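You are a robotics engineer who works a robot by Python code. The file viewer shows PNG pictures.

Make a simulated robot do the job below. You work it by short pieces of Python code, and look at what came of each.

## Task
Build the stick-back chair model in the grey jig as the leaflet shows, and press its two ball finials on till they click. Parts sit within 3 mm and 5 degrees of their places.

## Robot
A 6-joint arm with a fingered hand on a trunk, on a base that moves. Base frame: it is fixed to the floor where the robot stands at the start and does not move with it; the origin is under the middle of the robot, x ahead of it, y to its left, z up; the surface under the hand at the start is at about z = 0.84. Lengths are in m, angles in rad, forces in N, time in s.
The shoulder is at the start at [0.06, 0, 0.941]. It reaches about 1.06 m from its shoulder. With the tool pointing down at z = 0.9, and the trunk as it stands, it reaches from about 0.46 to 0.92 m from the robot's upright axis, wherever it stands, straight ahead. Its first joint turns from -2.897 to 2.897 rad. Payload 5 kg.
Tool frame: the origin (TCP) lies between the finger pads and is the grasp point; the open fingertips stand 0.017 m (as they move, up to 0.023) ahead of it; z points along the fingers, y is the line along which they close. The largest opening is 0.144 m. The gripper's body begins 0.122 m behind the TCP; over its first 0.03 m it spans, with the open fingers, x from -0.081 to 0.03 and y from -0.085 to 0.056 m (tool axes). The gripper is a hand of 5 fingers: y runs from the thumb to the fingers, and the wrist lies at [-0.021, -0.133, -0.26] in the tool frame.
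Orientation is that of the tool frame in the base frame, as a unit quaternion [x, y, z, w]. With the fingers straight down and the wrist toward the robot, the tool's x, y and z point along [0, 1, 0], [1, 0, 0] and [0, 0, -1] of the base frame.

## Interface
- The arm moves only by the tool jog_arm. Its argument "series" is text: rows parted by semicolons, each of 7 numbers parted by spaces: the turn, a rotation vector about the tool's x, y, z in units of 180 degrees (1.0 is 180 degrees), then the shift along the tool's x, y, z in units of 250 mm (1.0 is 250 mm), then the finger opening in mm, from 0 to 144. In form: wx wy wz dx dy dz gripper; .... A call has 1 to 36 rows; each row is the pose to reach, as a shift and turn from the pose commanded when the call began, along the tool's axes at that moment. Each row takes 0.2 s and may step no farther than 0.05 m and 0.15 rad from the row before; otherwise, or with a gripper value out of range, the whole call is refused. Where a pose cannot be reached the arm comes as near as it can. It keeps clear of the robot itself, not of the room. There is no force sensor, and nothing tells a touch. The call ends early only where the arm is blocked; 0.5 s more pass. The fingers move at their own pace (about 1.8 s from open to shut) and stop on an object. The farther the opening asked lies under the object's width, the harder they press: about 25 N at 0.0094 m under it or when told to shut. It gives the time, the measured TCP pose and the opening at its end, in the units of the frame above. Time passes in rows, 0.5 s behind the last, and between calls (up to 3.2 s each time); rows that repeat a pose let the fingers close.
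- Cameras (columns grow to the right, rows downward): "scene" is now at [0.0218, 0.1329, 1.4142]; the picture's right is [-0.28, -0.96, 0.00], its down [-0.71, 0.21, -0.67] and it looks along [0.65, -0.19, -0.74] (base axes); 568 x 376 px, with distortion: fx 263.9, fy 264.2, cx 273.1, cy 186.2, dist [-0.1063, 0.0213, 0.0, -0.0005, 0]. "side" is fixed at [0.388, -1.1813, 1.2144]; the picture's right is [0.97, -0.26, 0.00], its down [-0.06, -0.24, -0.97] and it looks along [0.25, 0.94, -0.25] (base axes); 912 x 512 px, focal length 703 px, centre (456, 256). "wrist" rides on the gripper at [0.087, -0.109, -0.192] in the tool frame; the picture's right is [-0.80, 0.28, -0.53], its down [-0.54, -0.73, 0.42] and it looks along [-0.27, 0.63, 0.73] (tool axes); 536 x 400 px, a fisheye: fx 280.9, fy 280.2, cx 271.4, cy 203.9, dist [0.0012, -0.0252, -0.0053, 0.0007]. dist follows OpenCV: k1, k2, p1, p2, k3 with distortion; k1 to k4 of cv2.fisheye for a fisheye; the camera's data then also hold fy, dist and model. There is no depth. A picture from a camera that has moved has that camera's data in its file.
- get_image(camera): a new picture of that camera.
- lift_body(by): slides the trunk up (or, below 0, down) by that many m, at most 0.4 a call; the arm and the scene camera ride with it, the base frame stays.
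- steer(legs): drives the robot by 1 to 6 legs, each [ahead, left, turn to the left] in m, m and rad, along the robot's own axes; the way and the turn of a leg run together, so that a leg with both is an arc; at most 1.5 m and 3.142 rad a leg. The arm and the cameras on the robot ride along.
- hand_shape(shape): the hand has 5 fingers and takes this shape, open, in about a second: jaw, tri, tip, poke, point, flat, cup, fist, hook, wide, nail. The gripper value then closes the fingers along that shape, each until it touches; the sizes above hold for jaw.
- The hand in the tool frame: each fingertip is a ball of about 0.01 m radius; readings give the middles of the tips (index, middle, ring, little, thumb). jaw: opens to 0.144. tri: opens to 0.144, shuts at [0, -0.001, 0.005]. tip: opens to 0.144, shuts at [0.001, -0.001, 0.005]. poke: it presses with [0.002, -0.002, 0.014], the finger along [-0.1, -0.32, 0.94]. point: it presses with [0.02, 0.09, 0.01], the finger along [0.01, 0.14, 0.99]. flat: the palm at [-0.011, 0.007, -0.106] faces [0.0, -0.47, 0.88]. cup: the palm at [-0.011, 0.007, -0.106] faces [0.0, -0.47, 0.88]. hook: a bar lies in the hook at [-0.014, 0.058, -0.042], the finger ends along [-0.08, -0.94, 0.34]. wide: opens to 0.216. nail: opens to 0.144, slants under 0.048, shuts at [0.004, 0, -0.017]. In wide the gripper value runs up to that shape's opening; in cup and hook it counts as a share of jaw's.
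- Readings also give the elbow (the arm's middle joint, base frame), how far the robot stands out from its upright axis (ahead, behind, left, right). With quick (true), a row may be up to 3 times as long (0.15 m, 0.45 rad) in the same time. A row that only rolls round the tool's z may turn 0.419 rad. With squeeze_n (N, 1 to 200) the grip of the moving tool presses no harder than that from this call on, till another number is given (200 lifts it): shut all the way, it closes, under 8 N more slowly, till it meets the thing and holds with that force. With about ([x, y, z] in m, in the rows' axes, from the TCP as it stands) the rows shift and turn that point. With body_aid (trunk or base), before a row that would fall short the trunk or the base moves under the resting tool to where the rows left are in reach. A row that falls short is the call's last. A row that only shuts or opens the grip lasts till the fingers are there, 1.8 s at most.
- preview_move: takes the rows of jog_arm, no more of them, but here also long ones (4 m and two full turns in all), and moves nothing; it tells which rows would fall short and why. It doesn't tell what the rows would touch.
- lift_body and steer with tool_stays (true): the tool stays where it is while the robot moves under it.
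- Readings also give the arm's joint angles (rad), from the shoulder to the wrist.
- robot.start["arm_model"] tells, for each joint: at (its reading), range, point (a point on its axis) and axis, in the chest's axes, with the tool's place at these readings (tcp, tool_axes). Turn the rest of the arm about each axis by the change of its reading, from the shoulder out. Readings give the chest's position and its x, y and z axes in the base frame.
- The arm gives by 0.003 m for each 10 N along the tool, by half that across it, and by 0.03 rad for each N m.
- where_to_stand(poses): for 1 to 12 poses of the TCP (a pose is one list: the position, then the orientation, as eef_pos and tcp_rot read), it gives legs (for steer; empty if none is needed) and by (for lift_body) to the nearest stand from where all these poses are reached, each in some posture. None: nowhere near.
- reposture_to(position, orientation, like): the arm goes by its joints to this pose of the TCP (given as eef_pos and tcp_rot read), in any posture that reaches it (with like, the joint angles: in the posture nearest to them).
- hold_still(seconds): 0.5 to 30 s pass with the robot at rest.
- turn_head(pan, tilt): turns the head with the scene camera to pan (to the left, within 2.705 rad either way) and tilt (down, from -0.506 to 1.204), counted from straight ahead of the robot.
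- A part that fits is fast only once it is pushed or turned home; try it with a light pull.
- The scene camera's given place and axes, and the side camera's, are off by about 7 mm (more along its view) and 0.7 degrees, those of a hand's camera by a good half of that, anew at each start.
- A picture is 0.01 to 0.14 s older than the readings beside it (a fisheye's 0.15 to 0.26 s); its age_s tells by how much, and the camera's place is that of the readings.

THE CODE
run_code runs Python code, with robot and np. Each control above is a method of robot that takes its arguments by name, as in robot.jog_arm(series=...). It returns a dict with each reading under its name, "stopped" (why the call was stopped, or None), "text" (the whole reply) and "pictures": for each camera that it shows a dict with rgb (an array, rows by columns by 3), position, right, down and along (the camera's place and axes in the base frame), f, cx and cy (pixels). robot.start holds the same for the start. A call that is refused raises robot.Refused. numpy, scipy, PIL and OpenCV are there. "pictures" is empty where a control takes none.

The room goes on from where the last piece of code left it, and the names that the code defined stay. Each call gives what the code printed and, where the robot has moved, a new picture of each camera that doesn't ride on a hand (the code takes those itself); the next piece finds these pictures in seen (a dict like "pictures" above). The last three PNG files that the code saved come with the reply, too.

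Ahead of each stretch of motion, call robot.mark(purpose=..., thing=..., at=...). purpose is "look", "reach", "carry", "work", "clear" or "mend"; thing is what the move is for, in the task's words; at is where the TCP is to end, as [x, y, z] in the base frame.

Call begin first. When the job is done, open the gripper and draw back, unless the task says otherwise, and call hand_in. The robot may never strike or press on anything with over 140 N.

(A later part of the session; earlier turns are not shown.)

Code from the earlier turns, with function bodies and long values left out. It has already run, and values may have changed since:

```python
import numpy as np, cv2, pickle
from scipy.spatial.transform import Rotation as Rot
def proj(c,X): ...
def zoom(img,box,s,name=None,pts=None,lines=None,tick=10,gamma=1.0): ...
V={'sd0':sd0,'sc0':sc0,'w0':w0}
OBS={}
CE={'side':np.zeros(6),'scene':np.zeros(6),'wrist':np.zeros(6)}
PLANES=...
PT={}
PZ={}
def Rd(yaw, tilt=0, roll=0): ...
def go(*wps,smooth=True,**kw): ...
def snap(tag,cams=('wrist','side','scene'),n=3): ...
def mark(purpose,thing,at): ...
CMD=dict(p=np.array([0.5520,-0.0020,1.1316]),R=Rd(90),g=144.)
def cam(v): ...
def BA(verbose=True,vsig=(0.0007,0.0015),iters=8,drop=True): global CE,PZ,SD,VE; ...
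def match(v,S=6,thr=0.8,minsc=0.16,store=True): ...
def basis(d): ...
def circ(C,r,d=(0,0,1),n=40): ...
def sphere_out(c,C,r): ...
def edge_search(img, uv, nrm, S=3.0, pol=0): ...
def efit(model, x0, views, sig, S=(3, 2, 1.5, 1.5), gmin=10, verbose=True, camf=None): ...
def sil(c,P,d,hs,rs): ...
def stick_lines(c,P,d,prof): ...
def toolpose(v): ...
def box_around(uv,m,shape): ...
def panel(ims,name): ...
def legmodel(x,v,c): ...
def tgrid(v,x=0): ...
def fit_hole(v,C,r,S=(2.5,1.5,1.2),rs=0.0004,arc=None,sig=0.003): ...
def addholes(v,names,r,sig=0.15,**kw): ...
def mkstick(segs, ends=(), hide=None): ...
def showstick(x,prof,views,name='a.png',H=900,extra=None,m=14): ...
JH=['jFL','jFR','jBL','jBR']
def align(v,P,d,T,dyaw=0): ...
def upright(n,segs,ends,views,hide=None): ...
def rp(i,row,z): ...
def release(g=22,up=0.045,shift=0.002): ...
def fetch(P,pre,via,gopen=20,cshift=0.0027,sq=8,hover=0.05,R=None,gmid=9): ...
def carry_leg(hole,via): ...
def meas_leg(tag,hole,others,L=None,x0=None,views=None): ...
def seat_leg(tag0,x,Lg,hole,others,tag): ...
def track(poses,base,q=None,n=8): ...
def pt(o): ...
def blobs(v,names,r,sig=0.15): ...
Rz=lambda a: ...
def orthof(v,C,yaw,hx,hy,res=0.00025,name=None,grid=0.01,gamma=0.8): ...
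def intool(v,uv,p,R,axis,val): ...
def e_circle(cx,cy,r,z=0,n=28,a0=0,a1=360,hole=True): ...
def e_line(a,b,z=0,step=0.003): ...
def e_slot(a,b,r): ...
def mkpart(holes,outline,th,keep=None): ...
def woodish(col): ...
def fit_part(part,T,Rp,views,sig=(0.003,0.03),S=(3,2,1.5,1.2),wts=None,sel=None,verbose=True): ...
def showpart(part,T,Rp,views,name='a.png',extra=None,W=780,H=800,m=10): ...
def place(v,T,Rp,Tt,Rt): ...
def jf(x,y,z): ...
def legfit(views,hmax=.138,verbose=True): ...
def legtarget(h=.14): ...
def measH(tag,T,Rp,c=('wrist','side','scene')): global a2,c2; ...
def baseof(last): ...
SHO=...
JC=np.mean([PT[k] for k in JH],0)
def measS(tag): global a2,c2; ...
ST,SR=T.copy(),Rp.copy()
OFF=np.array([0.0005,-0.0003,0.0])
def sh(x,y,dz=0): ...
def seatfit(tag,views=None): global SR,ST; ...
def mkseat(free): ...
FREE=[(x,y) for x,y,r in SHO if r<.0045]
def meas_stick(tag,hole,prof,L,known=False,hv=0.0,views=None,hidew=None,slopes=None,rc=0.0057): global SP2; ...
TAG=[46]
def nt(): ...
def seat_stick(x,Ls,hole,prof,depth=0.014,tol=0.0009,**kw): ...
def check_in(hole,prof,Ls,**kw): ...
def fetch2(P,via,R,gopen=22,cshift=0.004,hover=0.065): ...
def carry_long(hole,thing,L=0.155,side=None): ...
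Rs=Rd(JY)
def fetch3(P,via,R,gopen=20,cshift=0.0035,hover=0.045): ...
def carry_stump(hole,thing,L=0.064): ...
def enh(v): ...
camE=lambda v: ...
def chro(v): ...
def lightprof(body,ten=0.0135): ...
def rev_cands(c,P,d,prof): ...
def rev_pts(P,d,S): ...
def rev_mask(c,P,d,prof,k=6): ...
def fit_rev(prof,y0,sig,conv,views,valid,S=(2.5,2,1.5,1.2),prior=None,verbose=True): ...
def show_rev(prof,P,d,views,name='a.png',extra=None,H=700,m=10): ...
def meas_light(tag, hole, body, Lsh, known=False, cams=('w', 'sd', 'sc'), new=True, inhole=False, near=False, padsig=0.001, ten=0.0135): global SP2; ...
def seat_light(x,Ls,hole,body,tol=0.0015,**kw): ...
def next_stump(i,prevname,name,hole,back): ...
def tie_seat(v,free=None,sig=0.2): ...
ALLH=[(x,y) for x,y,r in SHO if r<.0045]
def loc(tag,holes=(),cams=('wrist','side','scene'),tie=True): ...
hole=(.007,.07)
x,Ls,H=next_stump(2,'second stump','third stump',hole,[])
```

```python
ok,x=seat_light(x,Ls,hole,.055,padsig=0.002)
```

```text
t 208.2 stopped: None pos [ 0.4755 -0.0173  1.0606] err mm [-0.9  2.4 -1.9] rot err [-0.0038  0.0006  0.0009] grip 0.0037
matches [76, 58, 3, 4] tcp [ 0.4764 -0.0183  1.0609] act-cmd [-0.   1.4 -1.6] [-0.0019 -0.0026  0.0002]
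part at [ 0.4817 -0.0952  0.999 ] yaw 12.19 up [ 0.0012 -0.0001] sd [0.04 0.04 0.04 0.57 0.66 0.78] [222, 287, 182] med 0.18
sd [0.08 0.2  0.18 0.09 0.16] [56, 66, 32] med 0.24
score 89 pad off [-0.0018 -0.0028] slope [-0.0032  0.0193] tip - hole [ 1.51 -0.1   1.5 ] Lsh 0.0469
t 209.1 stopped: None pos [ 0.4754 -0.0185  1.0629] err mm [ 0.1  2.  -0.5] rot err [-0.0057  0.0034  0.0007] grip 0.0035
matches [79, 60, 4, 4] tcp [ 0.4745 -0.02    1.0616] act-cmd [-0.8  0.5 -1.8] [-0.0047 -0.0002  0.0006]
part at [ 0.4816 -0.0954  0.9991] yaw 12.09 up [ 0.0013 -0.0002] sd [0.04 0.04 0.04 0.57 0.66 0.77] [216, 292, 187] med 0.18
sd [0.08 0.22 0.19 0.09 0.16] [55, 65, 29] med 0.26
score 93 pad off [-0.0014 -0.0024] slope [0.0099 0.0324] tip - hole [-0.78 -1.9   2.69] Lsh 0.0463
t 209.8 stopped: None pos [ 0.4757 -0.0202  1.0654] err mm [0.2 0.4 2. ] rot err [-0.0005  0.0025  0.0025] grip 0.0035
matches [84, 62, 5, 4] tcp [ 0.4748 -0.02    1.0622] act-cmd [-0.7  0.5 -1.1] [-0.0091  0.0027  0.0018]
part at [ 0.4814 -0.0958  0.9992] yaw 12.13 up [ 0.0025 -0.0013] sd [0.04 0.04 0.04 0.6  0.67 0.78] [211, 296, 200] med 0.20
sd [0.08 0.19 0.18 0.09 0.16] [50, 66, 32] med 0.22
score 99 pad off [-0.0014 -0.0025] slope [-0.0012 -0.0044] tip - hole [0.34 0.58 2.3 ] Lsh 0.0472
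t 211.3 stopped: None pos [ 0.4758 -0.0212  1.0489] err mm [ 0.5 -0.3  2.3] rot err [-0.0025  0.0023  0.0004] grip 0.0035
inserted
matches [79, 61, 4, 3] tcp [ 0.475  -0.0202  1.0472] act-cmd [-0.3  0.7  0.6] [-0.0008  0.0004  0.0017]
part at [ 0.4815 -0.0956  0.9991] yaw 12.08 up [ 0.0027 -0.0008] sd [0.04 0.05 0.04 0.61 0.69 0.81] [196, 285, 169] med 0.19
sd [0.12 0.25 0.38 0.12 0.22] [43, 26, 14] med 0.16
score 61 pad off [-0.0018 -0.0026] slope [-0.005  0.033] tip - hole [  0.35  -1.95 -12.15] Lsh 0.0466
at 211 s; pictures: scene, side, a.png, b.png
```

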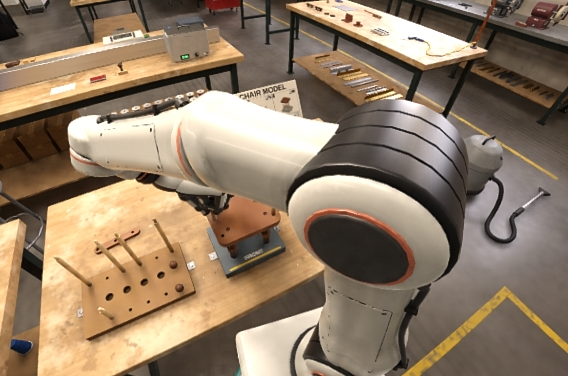

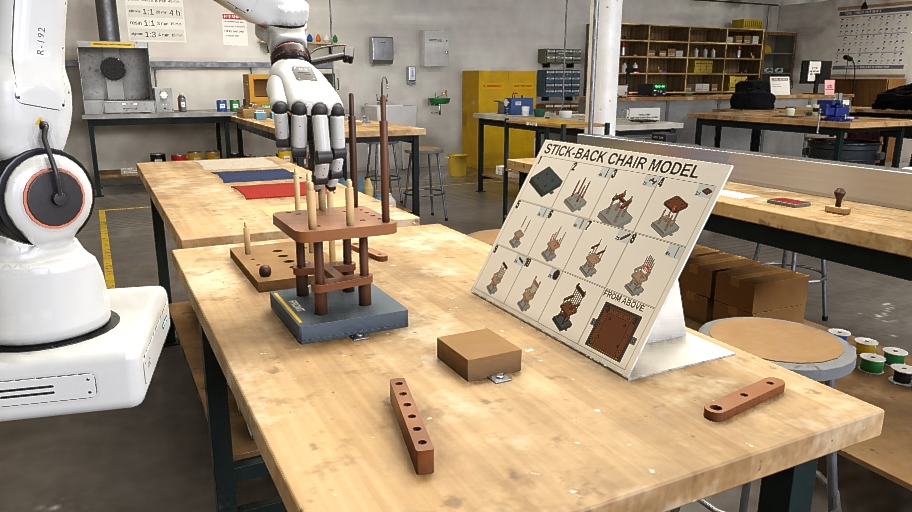

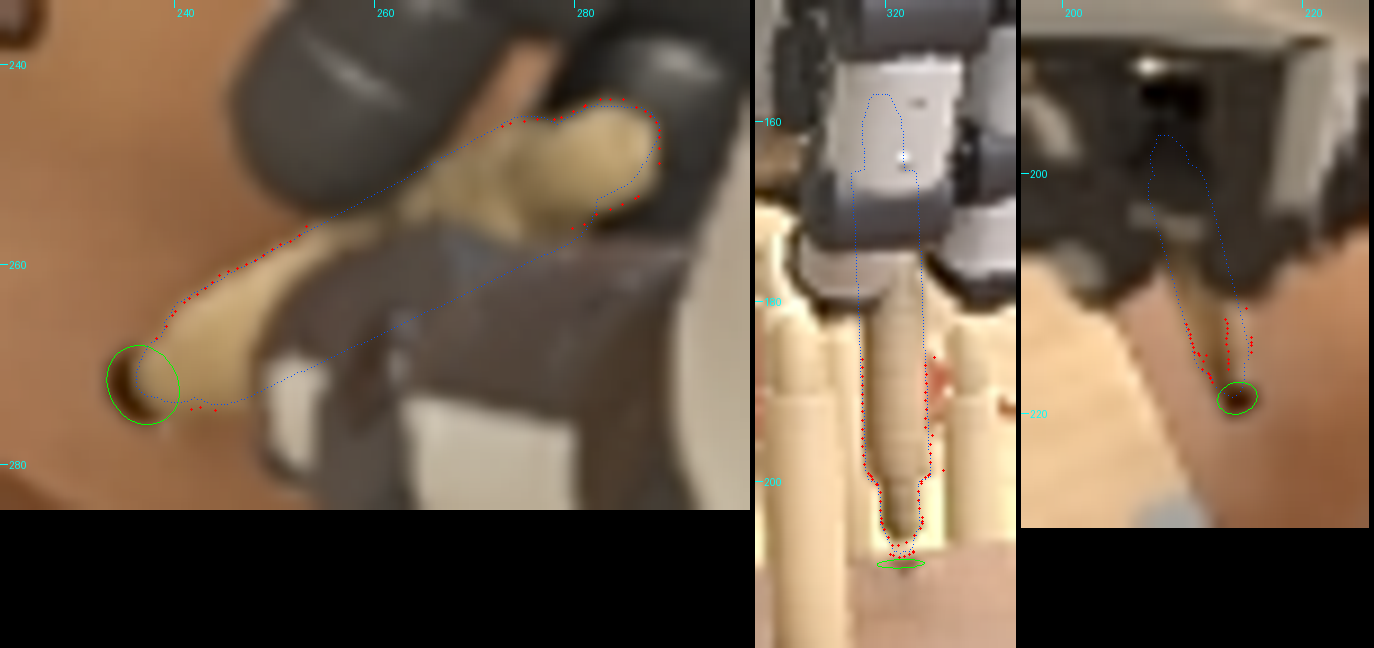

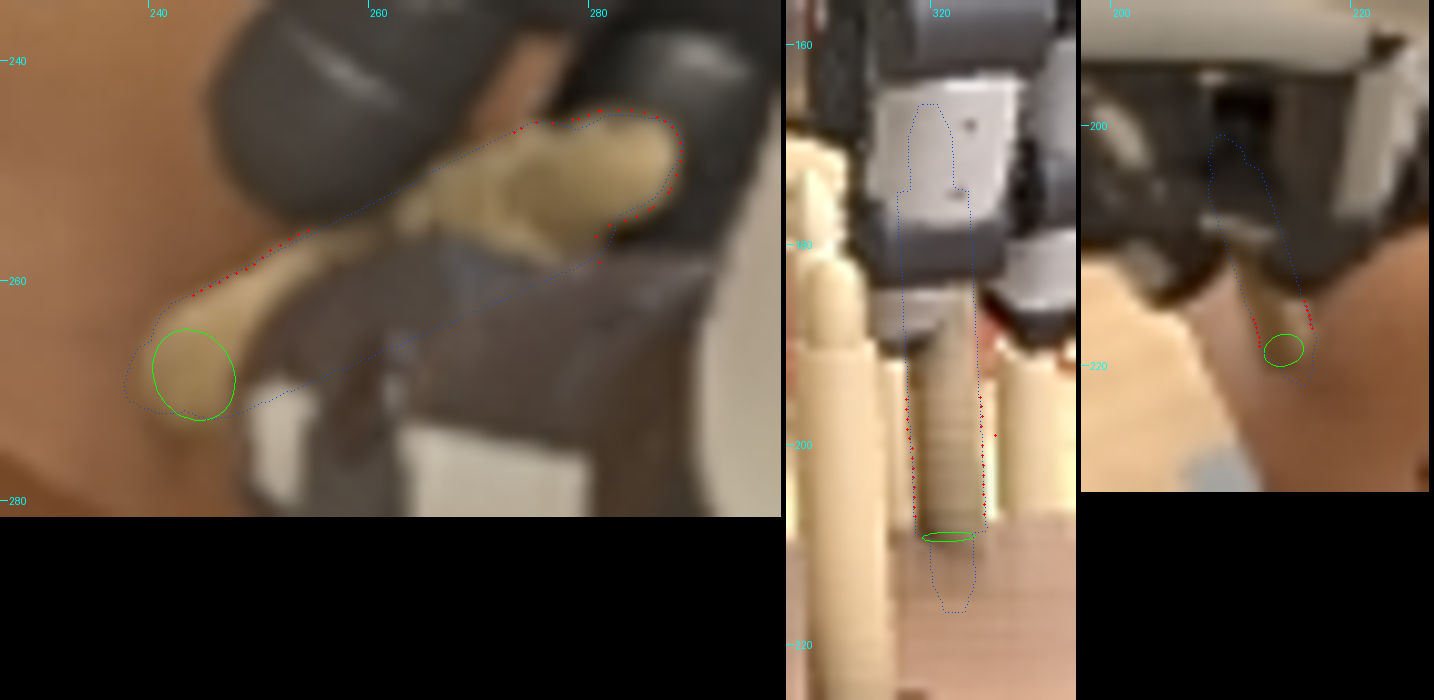

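```python
FREE.remove(hole)
print({k:round(float(v),4) for k,v in PZ.items()},CE)
src=open('lib5.py').read()
i0=src.index('def BA('); i1=src.index('def gray(')
code=src[i0:i1].replace("        J=sp.csr_matrix(","        I.append(np.array([nr])); Jx.append(np.array([oz+pls.index('table')])); D.append(np.array([2e4])); r.append(np.array([(x[oz+pls.index('table')]-0.8398)*2e4])); nr+=1\n        J=sp.csr_matrix(")
exec(code); BA(False,iters=4); print({k:round(float(v),4) for k,v in PZ.items()},CE)
ST=ST+[0,0,PZ['seat2']-ST[2]]; seatfit(str(TAG[0])); JC=np.mean([PT[k] for k in JH],0); ZJ=JC[2]; ZR=PZ['rack']
xs=upright('st4',[(.003,.052,.0057)],[(0,.0057,-1)],['sd0','sc0','sc41']); print(xs[:2]-rp(3,-1,0)[:2])
def next_stump(i,prevname,name,hole,back):
    mark('clear',prevname,CMD['p']+[0,0,0.05])
    go(*release(g=20,up=0.052))
    P=rp(i,-1,0.9085)+[0.0003,0.0002,0]
    mark('reach',name,P)
    fetch3(P,[(v,Rs,20,0.04) for v in back]+[(jf(-.06,.17,1.09),Rs,20,0.04)],Rs)
    carry_stump(hole,name,L=0.060)
    return meas_light(nt(),hole,.055,0.048,cams=('w','sd'),padsig=0.002)
hole=(-.049,.07)
x,Ls,H=next_stump(3,'third stump','fourth stump',hole,[])
```

```text
{'jig': 0.8649, 'seat': 0.883, 'crest': 0.8632, 'H': 0.849, 'arm': 0.849, 'table': 0.8372, 'rack': 0.8561, 'seat2': 0.9988} {'side': array([-0.0027,  0.0032,  0.0061,  0.0008,  0.0053, -0.001 ]), 'scene': array([-0.0029,  0.0043, -0.0119,  0.0083, -0.001 ,  0.0009]), 'wrist': array([ 0.0004,  0.0038,  0.0009,  0.003 ,  0.0019, -0.0036])}
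{'jig': 0.8675, 'seat': 0.8855, 'crest': 0.8658, 'H': 0.8516, 'arm': 0.8516, 'table': 0.8398, 'rack': 0.8587, 'seat2': 1.0014} {'side': array([-0.0027,  0.0007,  0.0056,  0.0008,  0.0053, -0.001 ]), 'scene': array([-0.003 ,  0.0026, -0.0137,  0.0083, -0.001 ,  0.0009]), 'wrist': array([ 0.0017,  0.0027, -0.0009,  0.003 ,  0.0019, -0.0036])}
part at [ 0.4815 -0.0956  1.0017] yaw 12.08 up [ 0.0028 -0.0007] sd [0.04 0.05 0.04 0.61 0.69 0.8 ] [197, 287, 169] med 0.19
fit [ 0.3434  0.2856  0.8589 -0.0012 -0.0036 -0.0002] sd [0.11 0.13 0.1  2.61 2.75 0.07] n [59, 59, 59] med px 0.21
[ 0.0002 -0.0005]
t 213.9 stopped: None pos [ 0.4764 -0.0225  1.0989] err mm [0.7 0.4 0.3] rot err [-0.0027  0.0042  0.0003] grip 0.0205
t 218.2 stopped: None pos [0.3468 0.2853 0.9089] err mm [ 2.7 -0.4  0.4] rot err [-0.002  -0.0002  0.0007] grip 0.0205
matches [71] tcp [0.3459 0.2852 0.9071] act-cmd [ 1.8 -0.5 -1.4] [-0.0015 -0.0012  0.0007]
stick in tool [-0.0021 -0.0016 -0.0014]
t 220.2 stopped: None pos [0.3423 0.2895 0.908 ] err mm [ 0.7  0.2 -0.5] rot err [-0.002  -0.0002  0.0007] grip 0.0038
[[0.0115, 0.0105, 0.0054], [-0.0133, 0.0121, 0.005], [-0.036, -0.0093, -0.0822], [-0.0516, -0.011, -0.091], [0.0005, -0.011, 0.0038]]
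gap 0.0223
t 225.3 stopped: None pos [ 0.4189 -0.0345  1.073 ] err mm [-0.  -0.2  0.1] rot err [-0.002  -0.0002  0.0007] grip 0.002
matches [69, 59, 8, 2] tcp [ 0.4197 -0.0343  1.0735] act-cmd [ 0.8 -0.   0.6] [-0.0019  0.      0.0001]
part at [ 0.4815 -0.0955  1.0016] yaw 11.93 up [ 0.0019 -0.0008] sd [0.04 0.04 0.04 0.56 0.64 0.72] [238, 287, 120] med 0.20
sd [0.08 0.23 0.2  0.1  0.19] [59, 66] med 0.32
score 73 pad off [-0.0005 -0.0006] slope [-0.0181 -0.0474] tip - hole [ 1.7   1.94 12.03] Lsh 0.0462
at 225 s; pictures: scene, side, a.png
```

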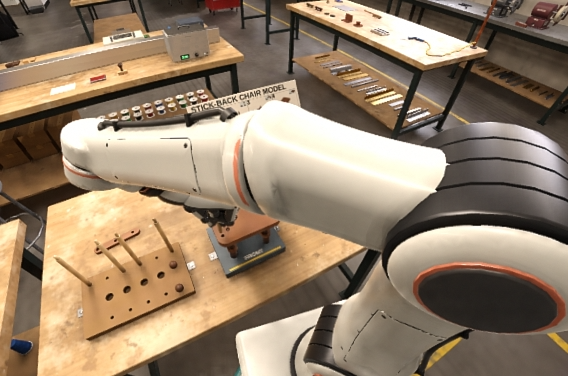

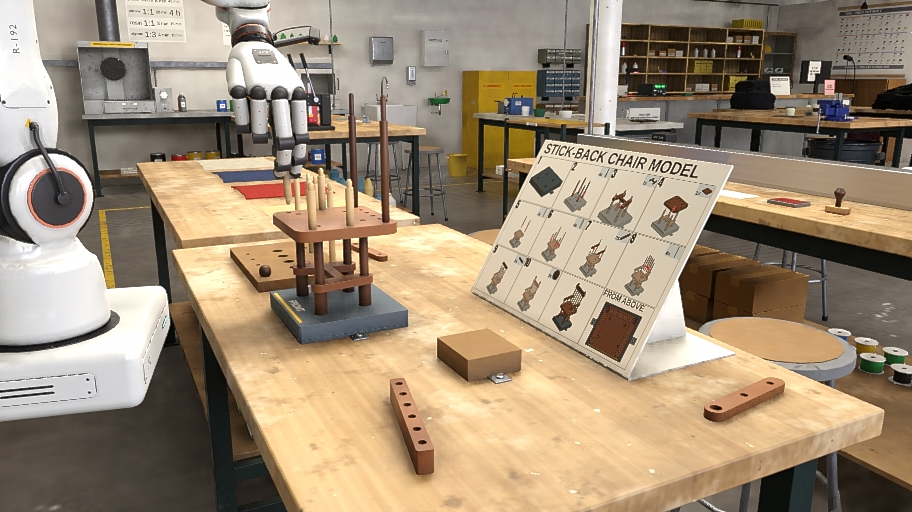

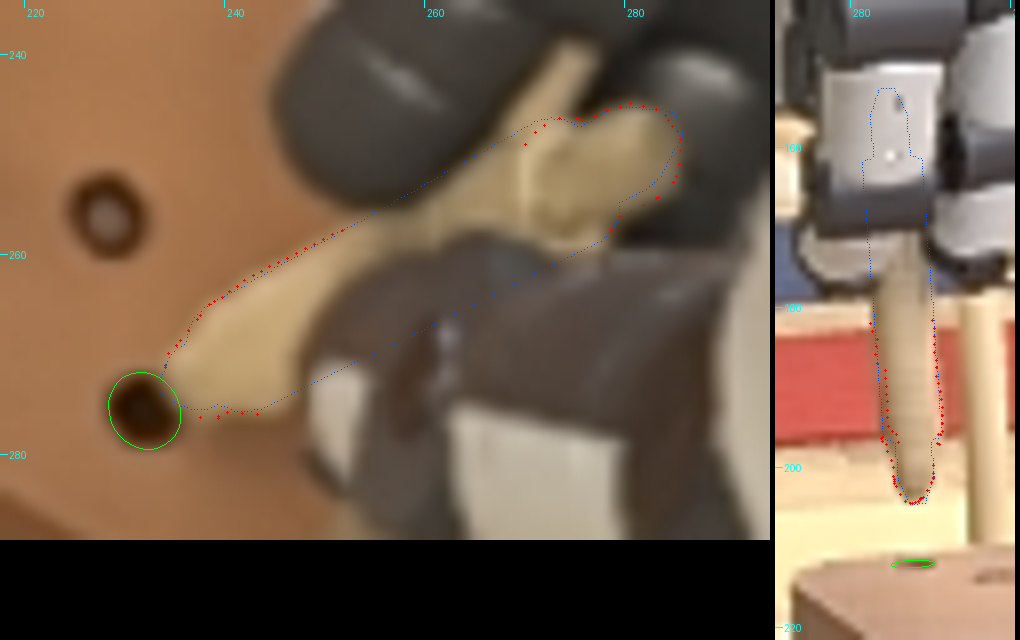

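```python
ok,x=seat_light(x,Ls,hole,.055,tol=0.002,cams=('w','sd'),padsig=0.002)
print(ok,x)
```

```text
t 226.4 stopped: None pos [ 0.4183 -0.0348  1.065 ] err mm [-0.  -1.4  1.2] rot err [-0.0025 -0.0032 -0.001 ] grip 0.002
matches [64, 50, 6, 1] tcp [ 0.4194 -0.0346  1.0628] act-cmd [ 1.1 -1.2 -1. ] [-0.0033 -0.0043 -0.0002]
part at [ 0.4814 -0.0955  1.0017] yaw 11.95 up [ 0.0028 -0.0019] sd [0.04 0.04 0.04 0.57 0.66 0.74] [229, 278, 104] med 0.19
sd [0.08 0.28 0.15 0.09 0.17] [51, 66] med 0.20
score 84 pad off [-0.0003 -0.0008] slope [0.0077 0.009 ] tip - hole [ 0.23 -2.01  1.3 ] Lsh 0.0460
t 227.1 stopped: None pos [ 0.4178 -0.0322  1.0671] err mm [0.  0.  2.3] rot err [-0.0011 -0.0021  0.001 ] grip 0.0022
matches [66, 52, 6, 1] tcp [ 0.4184 -0.0327  1.0645] act-cmd [ 0.6 -0.5 -0.3] [-0.0031 -0.0008 -0.0004]
part at [ 0.4814 -0.0955  1.0017] yaw 11.96 up [ 0.0027 -0.0017] sd [0.04 0.04 0.04 0.55 0.63 0.74] [236, 295, 111] med 0.20
sd [0.08 0.26 0.18 0.09 0.18] [47, 66] med 0.30
score 66 pad off [-0.0002 -0.0005] slope [ 0.0043 -0.0058] tip - hole [-0.51  1.08  3.49] Lsh 0.0456
t 228.6 stopped: None pos [ 0.4185 -0.0317  1.0485] err mm [0.4 1.2 1.7] rot err [-0.0011 -0.0021  0.001 ] grip 0.0016
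inserted
matches [65, 45, 6, 0] tcp [ 0.4189 -0.0321  1.0491] act-cmd [0.8 0.7 2.3] [-0.0031 -0.0006  0.0002]
part at [ 0.4813 -0.0954  1.0017] yaw 11.96 up [ 0.002  -0.0015] sd [0.04 0.04 0.04 0.56 0.65 0.74] [231, 280, 95] med 0.18
sd [0.15 0.45 0.38 0.12 0.26] [43, 26] med 0.17
score 49 pad off [-0.0012 -0.0021] slope [0.0025 0.0584] tip - hole [ -0.81  -3.51 -12.33] Lsh 0.0460
True [ 0.4181 -0.0406  0.9895  0.0025  0.0584  0.    ]
at 229 s; pictures: scene, side, a.png, b.png
```

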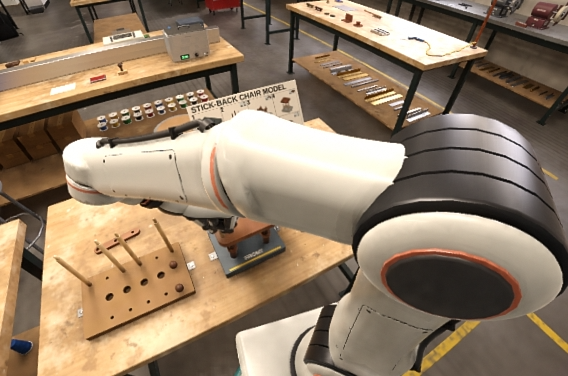

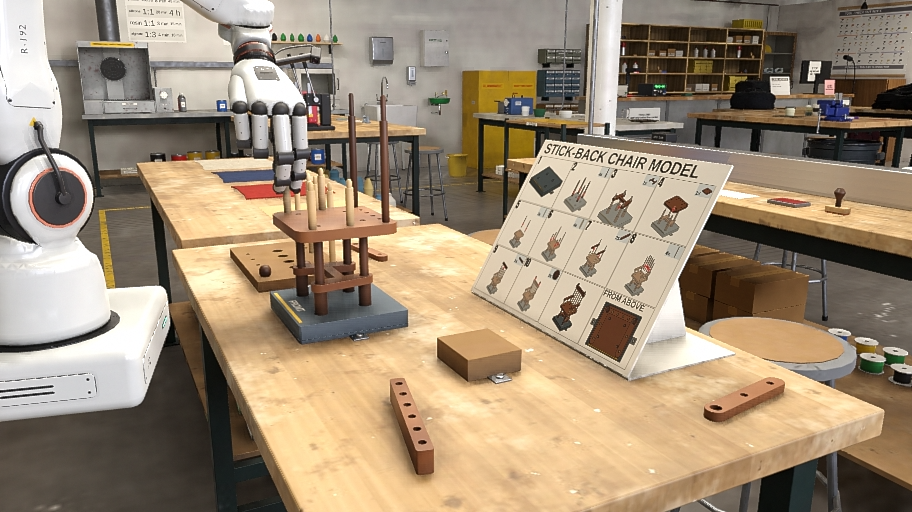

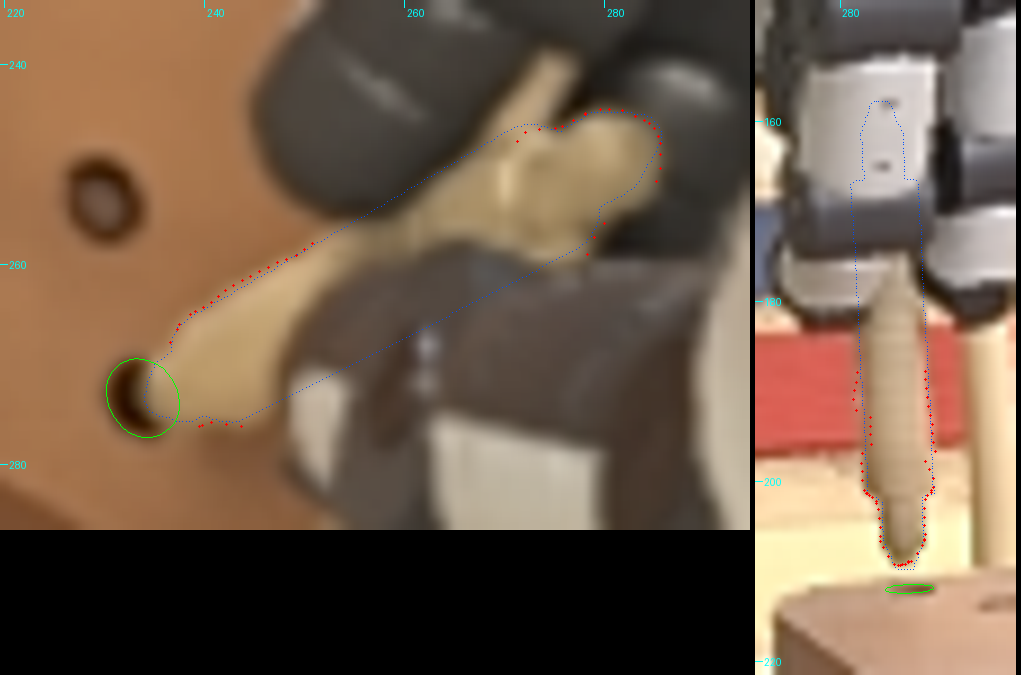

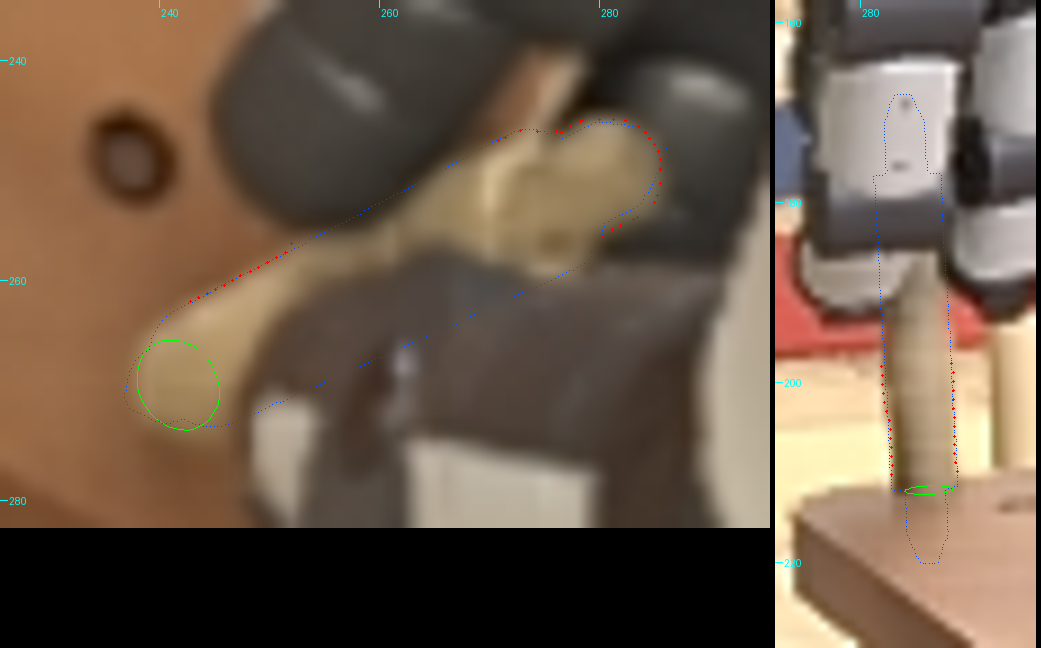

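```python
FREE.remove(hole)
w=release(g=20,up=0.052)
mark('clear','stump',w[-1][0])
go(*w)
import inspect
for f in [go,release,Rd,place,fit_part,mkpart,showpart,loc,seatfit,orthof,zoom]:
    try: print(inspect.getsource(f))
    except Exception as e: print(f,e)
```

```text
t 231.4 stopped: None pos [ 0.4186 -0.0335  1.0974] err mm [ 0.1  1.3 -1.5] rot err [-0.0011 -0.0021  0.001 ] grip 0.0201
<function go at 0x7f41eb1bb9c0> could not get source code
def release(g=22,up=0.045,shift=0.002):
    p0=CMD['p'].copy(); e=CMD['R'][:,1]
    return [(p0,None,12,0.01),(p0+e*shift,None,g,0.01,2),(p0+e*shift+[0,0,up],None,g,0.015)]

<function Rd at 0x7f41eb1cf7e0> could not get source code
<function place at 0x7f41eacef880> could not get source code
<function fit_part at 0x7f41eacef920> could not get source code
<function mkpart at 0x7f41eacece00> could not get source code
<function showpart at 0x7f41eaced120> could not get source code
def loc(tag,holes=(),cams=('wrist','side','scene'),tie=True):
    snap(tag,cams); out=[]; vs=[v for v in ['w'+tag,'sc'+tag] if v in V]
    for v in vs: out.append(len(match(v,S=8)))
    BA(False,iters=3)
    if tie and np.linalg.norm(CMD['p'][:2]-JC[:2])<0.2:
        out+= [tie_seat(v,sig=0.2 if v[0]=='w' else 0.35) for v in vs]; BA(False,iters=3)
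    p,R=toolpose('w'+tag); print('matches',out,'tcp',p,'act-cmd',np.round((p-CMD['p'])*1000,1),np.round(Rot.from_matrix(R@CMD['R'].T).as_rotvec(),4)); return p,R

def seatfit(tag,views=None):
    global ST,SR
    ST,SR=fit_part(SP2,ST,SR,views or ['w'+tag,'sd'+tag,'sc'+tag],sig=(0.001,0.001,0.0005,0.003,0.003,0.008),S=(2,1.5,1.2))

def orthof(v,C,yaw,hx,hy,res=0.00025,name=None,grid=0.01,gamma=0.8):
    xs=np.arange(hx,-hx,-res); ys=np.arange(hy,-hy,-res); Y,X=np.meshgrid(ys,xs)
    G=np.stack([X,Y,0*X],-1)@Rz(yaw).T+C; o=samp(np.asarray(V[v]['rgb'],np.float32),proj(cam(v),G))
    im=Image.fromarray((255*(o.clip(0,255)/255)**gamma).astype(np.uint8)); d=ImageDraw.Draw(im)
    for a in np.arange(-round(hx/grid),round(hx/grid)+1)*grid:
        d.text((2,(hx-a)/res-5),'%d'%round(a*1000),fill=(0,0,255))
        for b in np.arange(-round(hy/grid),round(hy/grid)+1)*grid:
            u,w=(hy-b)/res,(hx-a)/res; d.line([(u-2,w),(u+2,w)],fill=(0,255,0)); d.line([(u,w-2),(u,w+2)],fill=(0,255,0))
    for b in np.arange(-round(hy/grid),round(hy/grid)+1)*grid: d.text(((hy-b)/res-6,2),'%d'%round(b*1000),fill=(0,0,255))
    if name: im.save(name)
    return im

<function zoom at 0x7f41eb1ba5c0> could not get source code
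at 231 s; pictures: scene, side
```

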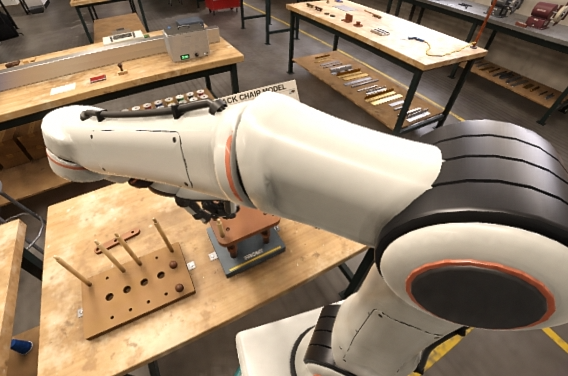

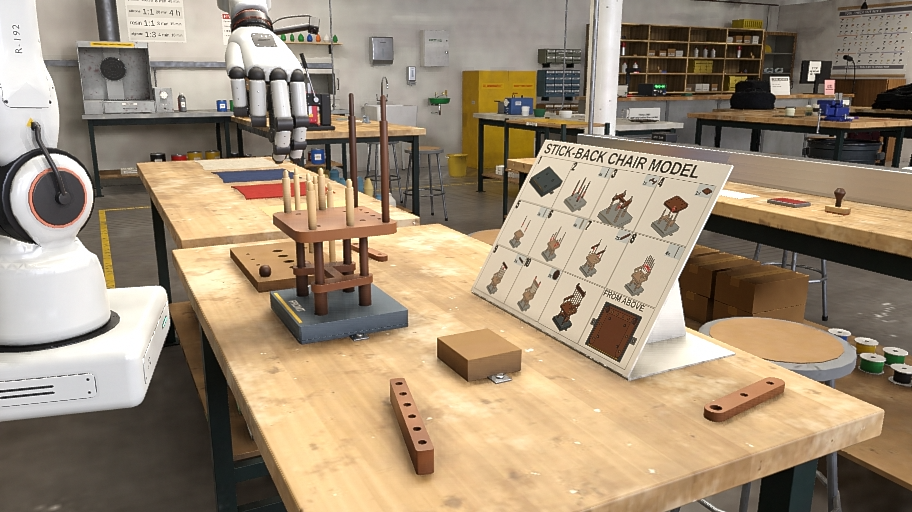

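```python
t=nt(); p,R=loc(t); print(t)
zoom(V['sd'+t]['rgb'],(255,80,420,260),5,'a.png',tick=20)
zoom(V['sd'+t]['rgb'],(470,190,700,380),5,'b.png',tick=20)
zoom(V['w'+t]['rgb'],(0,0,536,400),2,'c.png',tick=50)
```

```text
matches [74, 62, 7, 1] tcp [ 0.418  -0.0337  1.0973] act-cmd [-0.5  1.1 -1.5] [-0.0006 -0.0021 -0.0001]
77
at 231 s; pictures: a.png, b.png, c.png
```

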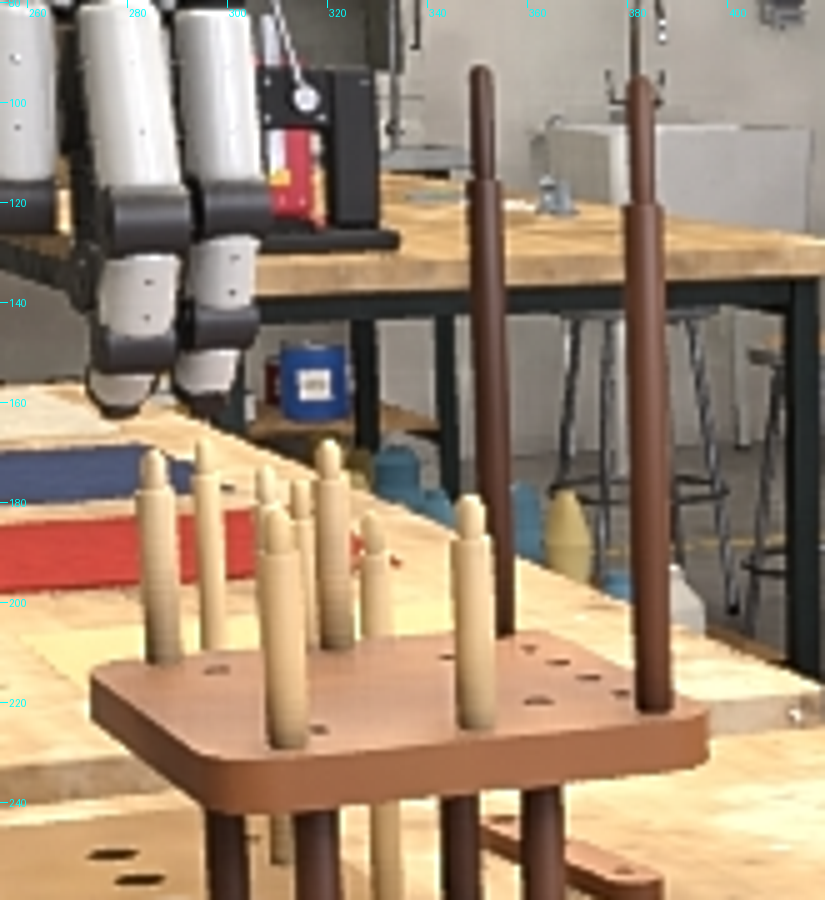

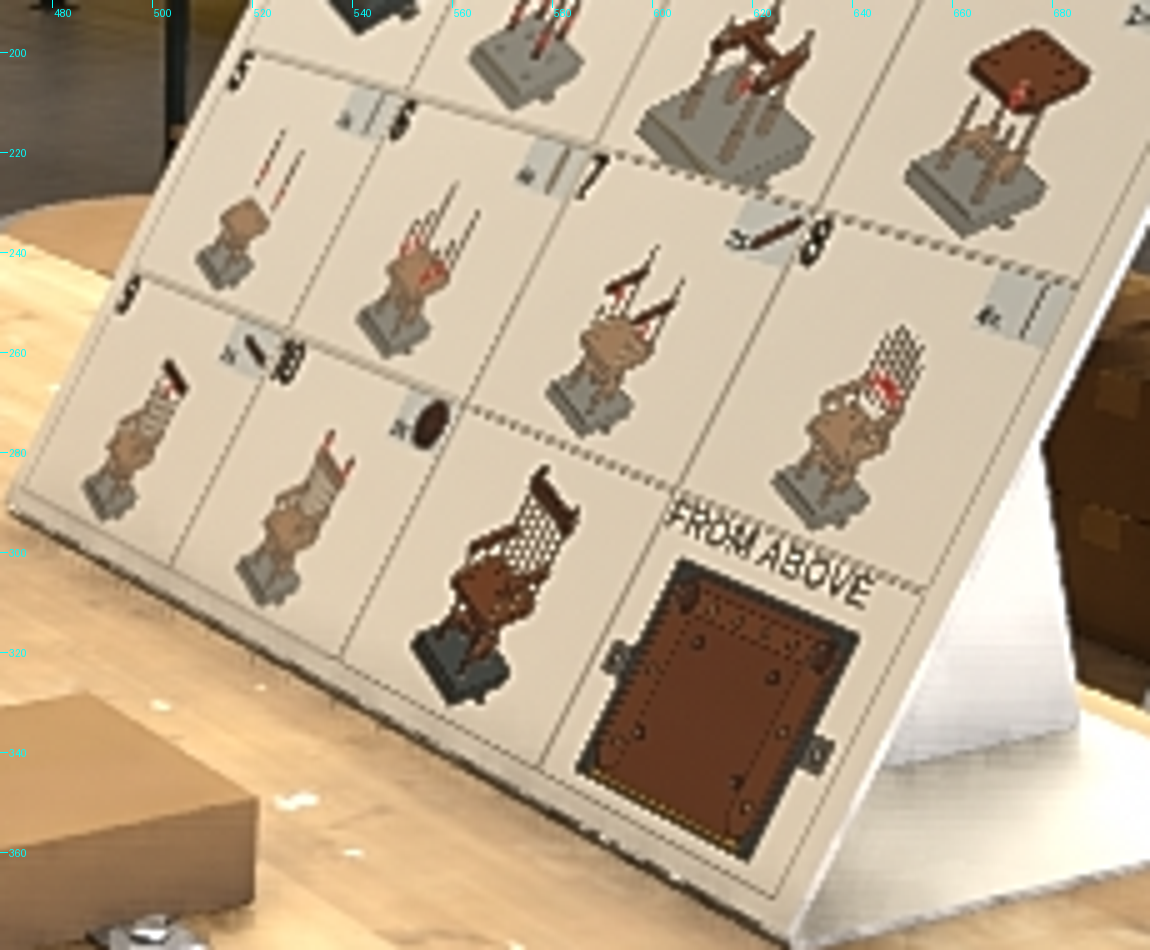

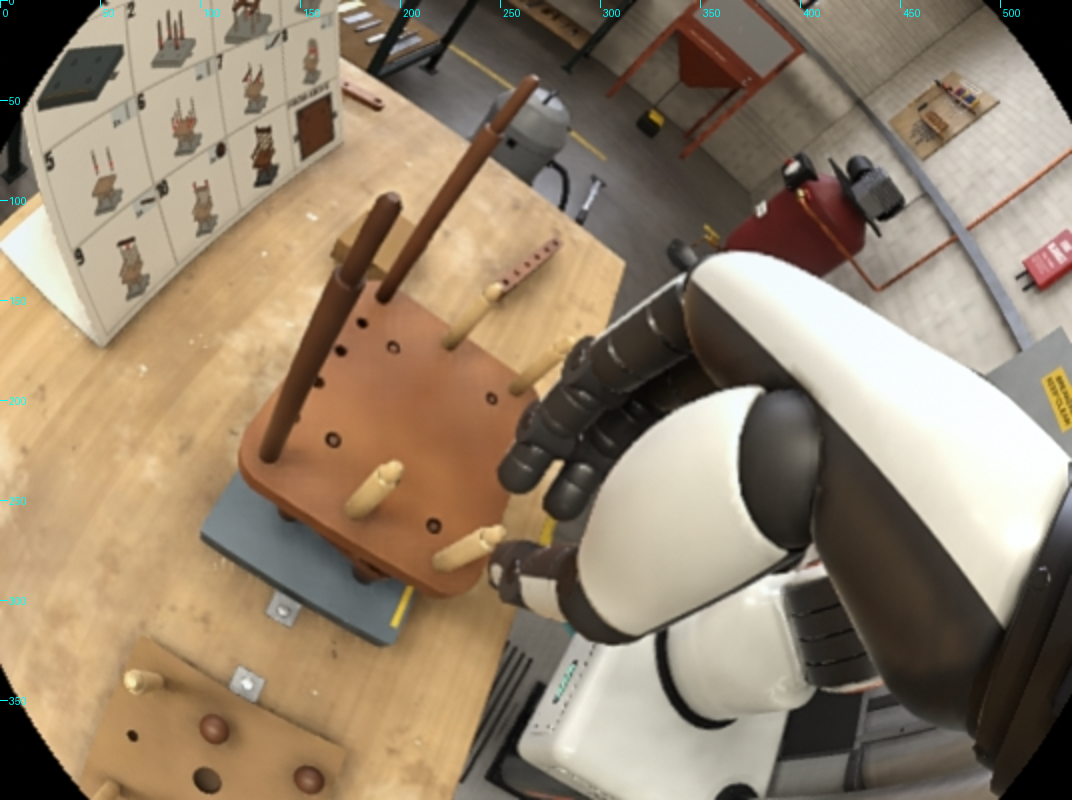

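```python
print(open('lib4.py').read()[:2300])
for k in ['a1B','a1M','a1F','a2B','a2M','a2F','ballF','ballB']: print(k,PT[k])
B,M,F=PT['a1B'],PT['a1M'],PT['a1F']; ya=np.degrees(np.arctan2(*(B-F)[[1,0]])); print(ya)
R1=Rd(ya); G=M+(F-M)*0.3
for i in (-1,1,2,4): print(i,rp(i,1,1.023),R1.T@(rp(i,1,1.023)-np.r_[G[:2],.8565]))
print(OFF)
```

```text
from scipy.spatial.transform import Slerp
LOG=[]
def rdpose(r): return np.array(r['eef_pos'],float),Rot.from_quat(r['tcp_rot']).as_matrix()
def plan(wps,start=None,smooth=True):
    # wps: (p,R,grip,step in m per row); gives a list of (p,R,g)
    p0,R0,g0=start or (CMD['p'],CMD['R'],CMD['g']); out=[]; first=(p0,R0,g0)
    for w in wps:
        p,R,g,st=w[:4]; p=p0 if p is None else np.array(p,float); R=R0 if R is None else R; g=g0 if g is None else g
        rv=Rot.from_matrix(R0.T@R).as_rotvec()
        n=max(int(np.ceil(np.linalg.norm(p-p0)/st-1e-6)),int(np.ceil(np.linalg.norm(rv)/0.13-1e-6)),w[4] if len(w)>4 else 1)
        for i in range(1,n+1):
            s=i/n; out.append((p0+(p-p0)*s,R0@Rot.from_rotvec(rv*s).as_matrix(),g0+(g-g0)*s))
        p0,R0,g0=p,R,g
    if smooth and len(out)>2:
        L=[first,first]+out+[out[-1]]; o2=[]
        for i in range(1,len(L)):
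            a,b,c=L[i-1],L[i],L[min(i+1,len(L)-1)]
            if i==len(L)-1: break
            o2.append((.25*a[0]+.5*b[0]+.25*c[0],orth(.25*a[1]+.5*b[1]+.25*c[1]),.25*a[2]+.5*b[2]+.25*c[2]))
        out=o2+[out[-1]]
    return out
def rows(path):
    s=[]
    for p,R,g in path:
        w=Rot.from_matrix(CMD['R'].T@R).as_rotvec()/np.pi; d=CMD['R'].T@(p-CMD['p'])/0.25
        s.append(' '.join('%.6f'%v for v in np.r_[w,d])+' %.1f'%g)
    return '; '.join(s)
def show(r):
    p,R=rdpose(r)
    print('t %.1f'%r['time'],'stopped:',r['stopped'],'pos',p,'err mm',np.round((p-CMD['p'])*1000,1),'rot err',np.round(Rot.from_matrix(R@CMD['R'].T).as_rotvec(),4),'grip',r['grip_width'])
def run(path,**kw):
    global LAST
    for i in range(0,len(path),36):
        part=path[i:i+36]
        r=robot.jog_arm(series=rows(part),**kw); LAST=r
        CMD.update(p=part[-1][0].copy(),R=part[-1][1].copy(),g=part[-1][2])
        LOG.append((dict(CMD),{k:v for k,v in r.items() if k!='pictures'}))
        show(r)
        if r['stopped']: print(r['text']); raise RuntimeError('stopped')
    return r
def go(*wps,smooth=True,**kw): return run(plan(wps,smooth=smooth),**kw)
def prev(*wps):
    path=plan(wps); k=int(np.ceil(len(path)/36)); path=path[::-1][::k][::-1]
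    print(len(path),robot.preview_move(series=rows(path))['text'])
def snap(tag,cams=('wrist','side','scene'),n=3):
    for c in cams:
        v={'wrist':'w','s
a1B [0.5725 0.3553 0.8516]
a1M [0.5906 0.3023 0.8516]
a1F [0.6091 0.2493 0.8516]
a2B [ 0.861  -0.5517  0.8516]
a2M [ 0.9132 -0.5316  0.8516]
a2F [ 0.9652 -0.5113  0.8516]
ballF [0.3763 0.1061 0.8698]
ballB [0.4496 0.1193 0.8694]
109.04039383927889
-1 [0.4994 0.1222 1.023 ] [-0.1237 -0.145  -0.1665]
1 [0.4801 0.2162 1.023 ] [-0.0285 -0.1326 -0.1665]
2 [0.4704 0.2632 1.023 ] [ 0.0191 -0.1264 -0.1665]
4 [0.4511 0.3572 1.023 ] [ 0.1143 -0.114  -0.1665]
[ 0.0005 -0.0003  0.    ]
at 231 s; pictures: none, as the robot has not moved
```

```python
p,R=toolpose('w77'); c=cam('sd77')
pts=[p+R@np.array(a) for a in [(0.087,-0.109,-0.192),(-0.021,-0.133,-0.26),(0,0,0)]]
L=[proj(c,np.array([p+R@np.array([x,-0.12,z]) for x in np.linspace(-.1,.15,2)])) for z in (-.1665,)]
a=zoom(V['sd77']['rgb'],(190,0,370,170),6,pts=proj(c,np.array(pts)),lines=L,tick=20,gamma=0.7)
a.save('a.png')
# views where hand had yaw Rb
for v in V:
    if v.startswith('sd') and 'cmd' in V[v] and v[-1].isdigit():
        Rr=V[v]['cmd']['R']; print(v,np.round(V[v]['cmd']['p'],2),round(np.degrees(np.arctan2(Rr[1,0],Rr[0,0]))),end=' | ')
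```

```text
sd1 [0.44 0.16 1.03] 12 | sd2 [0.43 0.16 0.98] 12 | sd3 [0.43 0.16 0.98] 12 | sd4 [ 0.52 -0.12  1.02] 12 | sd5 [ 0.52 -0.12  1.01] 12 | sd6 [ 0.53 -0.12  1.  ] 12 | sd7 [ 0.53 -0.12  0.98] 12 | sd8 [ 0.53 -0.13  1.03] 12 | sd9 [0.42 0.21 0.98] 12 | sd10 [ 0.46 -0.15  1.01] 12 | sd11 [ 0.46 -0.15  1.  ] 12 | sd12 [ 0.51 -0.05  1.01] 12 | sd13 [ 0.51 -0.05  1.  ] 12 | sd14 [ 0.51 -0.05  0.98] 12 | sd15 [ 0.43 -0.05  1.01] 12 | sd16 [ 0.43 -0.05  1.  ] 12 | sd17 [ 0.43 -0.05  0.98] 12 | sd18 [ 0.43 -0.05  1.02] 12 | sd19 [ 0.48 -0.25  1.15] 12 | sd20 [ 0.74 -0.55  0.9 ] 12 | sd21 [ 0.75 -0.55  0.85] 12 | sd22 [ 0.75 -0.55  0.85] 12 | sd23 [ 0.75 -0.55  0.85] 12 | sd24 [ 0.75 -0.55  0.85] 12 | sd25 [ 0.75 -0.55  0.89] 12 | sd26 [ 0.48 -0.1   1.02] -79 | sd27 [ 0.48 -0.1   1.01] -78 | sd28 [ 0.48 -0.1   1.  ] -78 | sd29 [ 0.48 -0.1   1.  ] -78 | sd30 [ 0.48 -0.1   1.  ] -78 | sd31 [ 0.48 -0.1   1.  ] -78 | sd32 [ 0.48 -0.1   0.95] -78 | sd33 [ 0.48 -0.1   1.04] -78 | sd34 [ 0.65 -0.33  0.92] 102 | sd35 [ 0.65 -0.33  0.88] 102 | sd36 [ 0.65 -0.33  0.91] 102 | sd37 [ 0.48 -0.09  1.02] 103 | sd38 [ 0.48 -0.09  1.01] 102 | sd39 [ 0.48 -0.09  1.  ] 102 | sd40 [ 0.48 -0.09  1.  ] 102 | sd41 [ 0.48 -0.08  1.08] 102 | sd42 [0.49 0.17 1.  ] 102 | sd43 [0.49 0.17 1.  ] 102 | sd45 [0.49 0.17 1.04] 102 | sd46 [ 0.56 -0.15  1.17] 102 | sd47 [ 0.55 -0.15  1.16] 102 | sd48 [ 0.55 -0.15  1.14] 102 | sd50 [0.46 0.31 1.  ] 102 | sd51 [ 0.53 -0.01  1.17] 102 | sd52 [ 0.53 -0.02  1.16] 102 | sd53 [ 0.53 -0.02  1.16] 102 | sd54 [ 0.53 -0.01  1.16] 102 | sd55 [ 0.53 -0.01  1.14] 102 | sd57 [0.37 0.15 0.91] 12 | sd58 [ 0.5  -0.16  1.08] 12 | sd59 [ 0.5  -0.16  1.06] 12 | sd60 [ 0.5  -0.16  1.05] 12 | sd62 [ 0.45 -0.17  1.07] 12 | sd63 [ 0.45 -0.17  1.06] 12 | sd64 [ 0.45 -0.17  1.06] 12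 | sd65 [ 0.45 -0.17  1.04] 12 | sd67 [ 0.47 -0.02  1.07] 12 | sd68 [ 0.48 -0.02  1.06] 12 | sd69 [ 0.48 -0.02  1.06] 12 | sd70 [ 0.48 -0.02  1.06] 12 | sd71 [ 0.48 -0.02  1.05] 12 | sd73 [ 0.42 -0.03  1.07] 12 | sd74 [ 0.42 -0.03  1.06] 12 | sd75 [ 0.42 -0.03  1.06] 12 | sd76 [ 0.42 -0.03  1.05] 12 | sd77 [ 0.42 -0.03  1.1 ] 12 |
at 231 s; pictures: a.png
```

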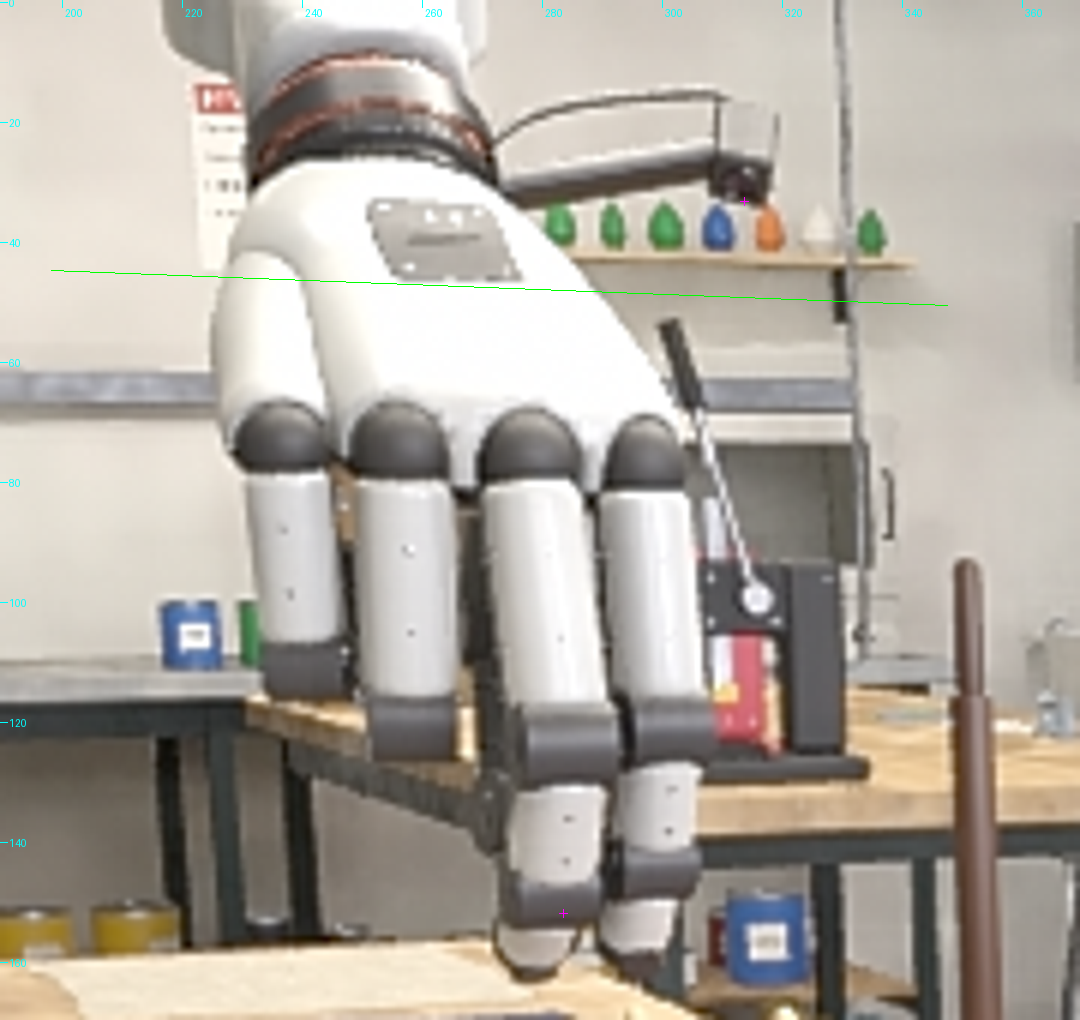

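```python
ims=[]
for tg in ['35','40']:
    p,R=toolpose('w'+tg); c=cam('sd'+tg)
    L=[proj(c,np.array([p+R@np.array([x,-0.126,z]) for z in (-.1665,0)])) for x in (-.03,0.02)]
    uv=proj(c,np.array([p+R@np.array(a) for a in [(0,-0.2,-0.33),(0,0.1,0.02),(0,-0.2,0.02),(0,0.1,-.33)]]))
    ims.append(zoom(V['sd'+tg]['rgb'],box_around(uv,3,(512,912)),3,lines=L,tick=20,gamma=0.8))
panel(ims,'a.png')
```

```text
at 231 s; pictures: a.png
```

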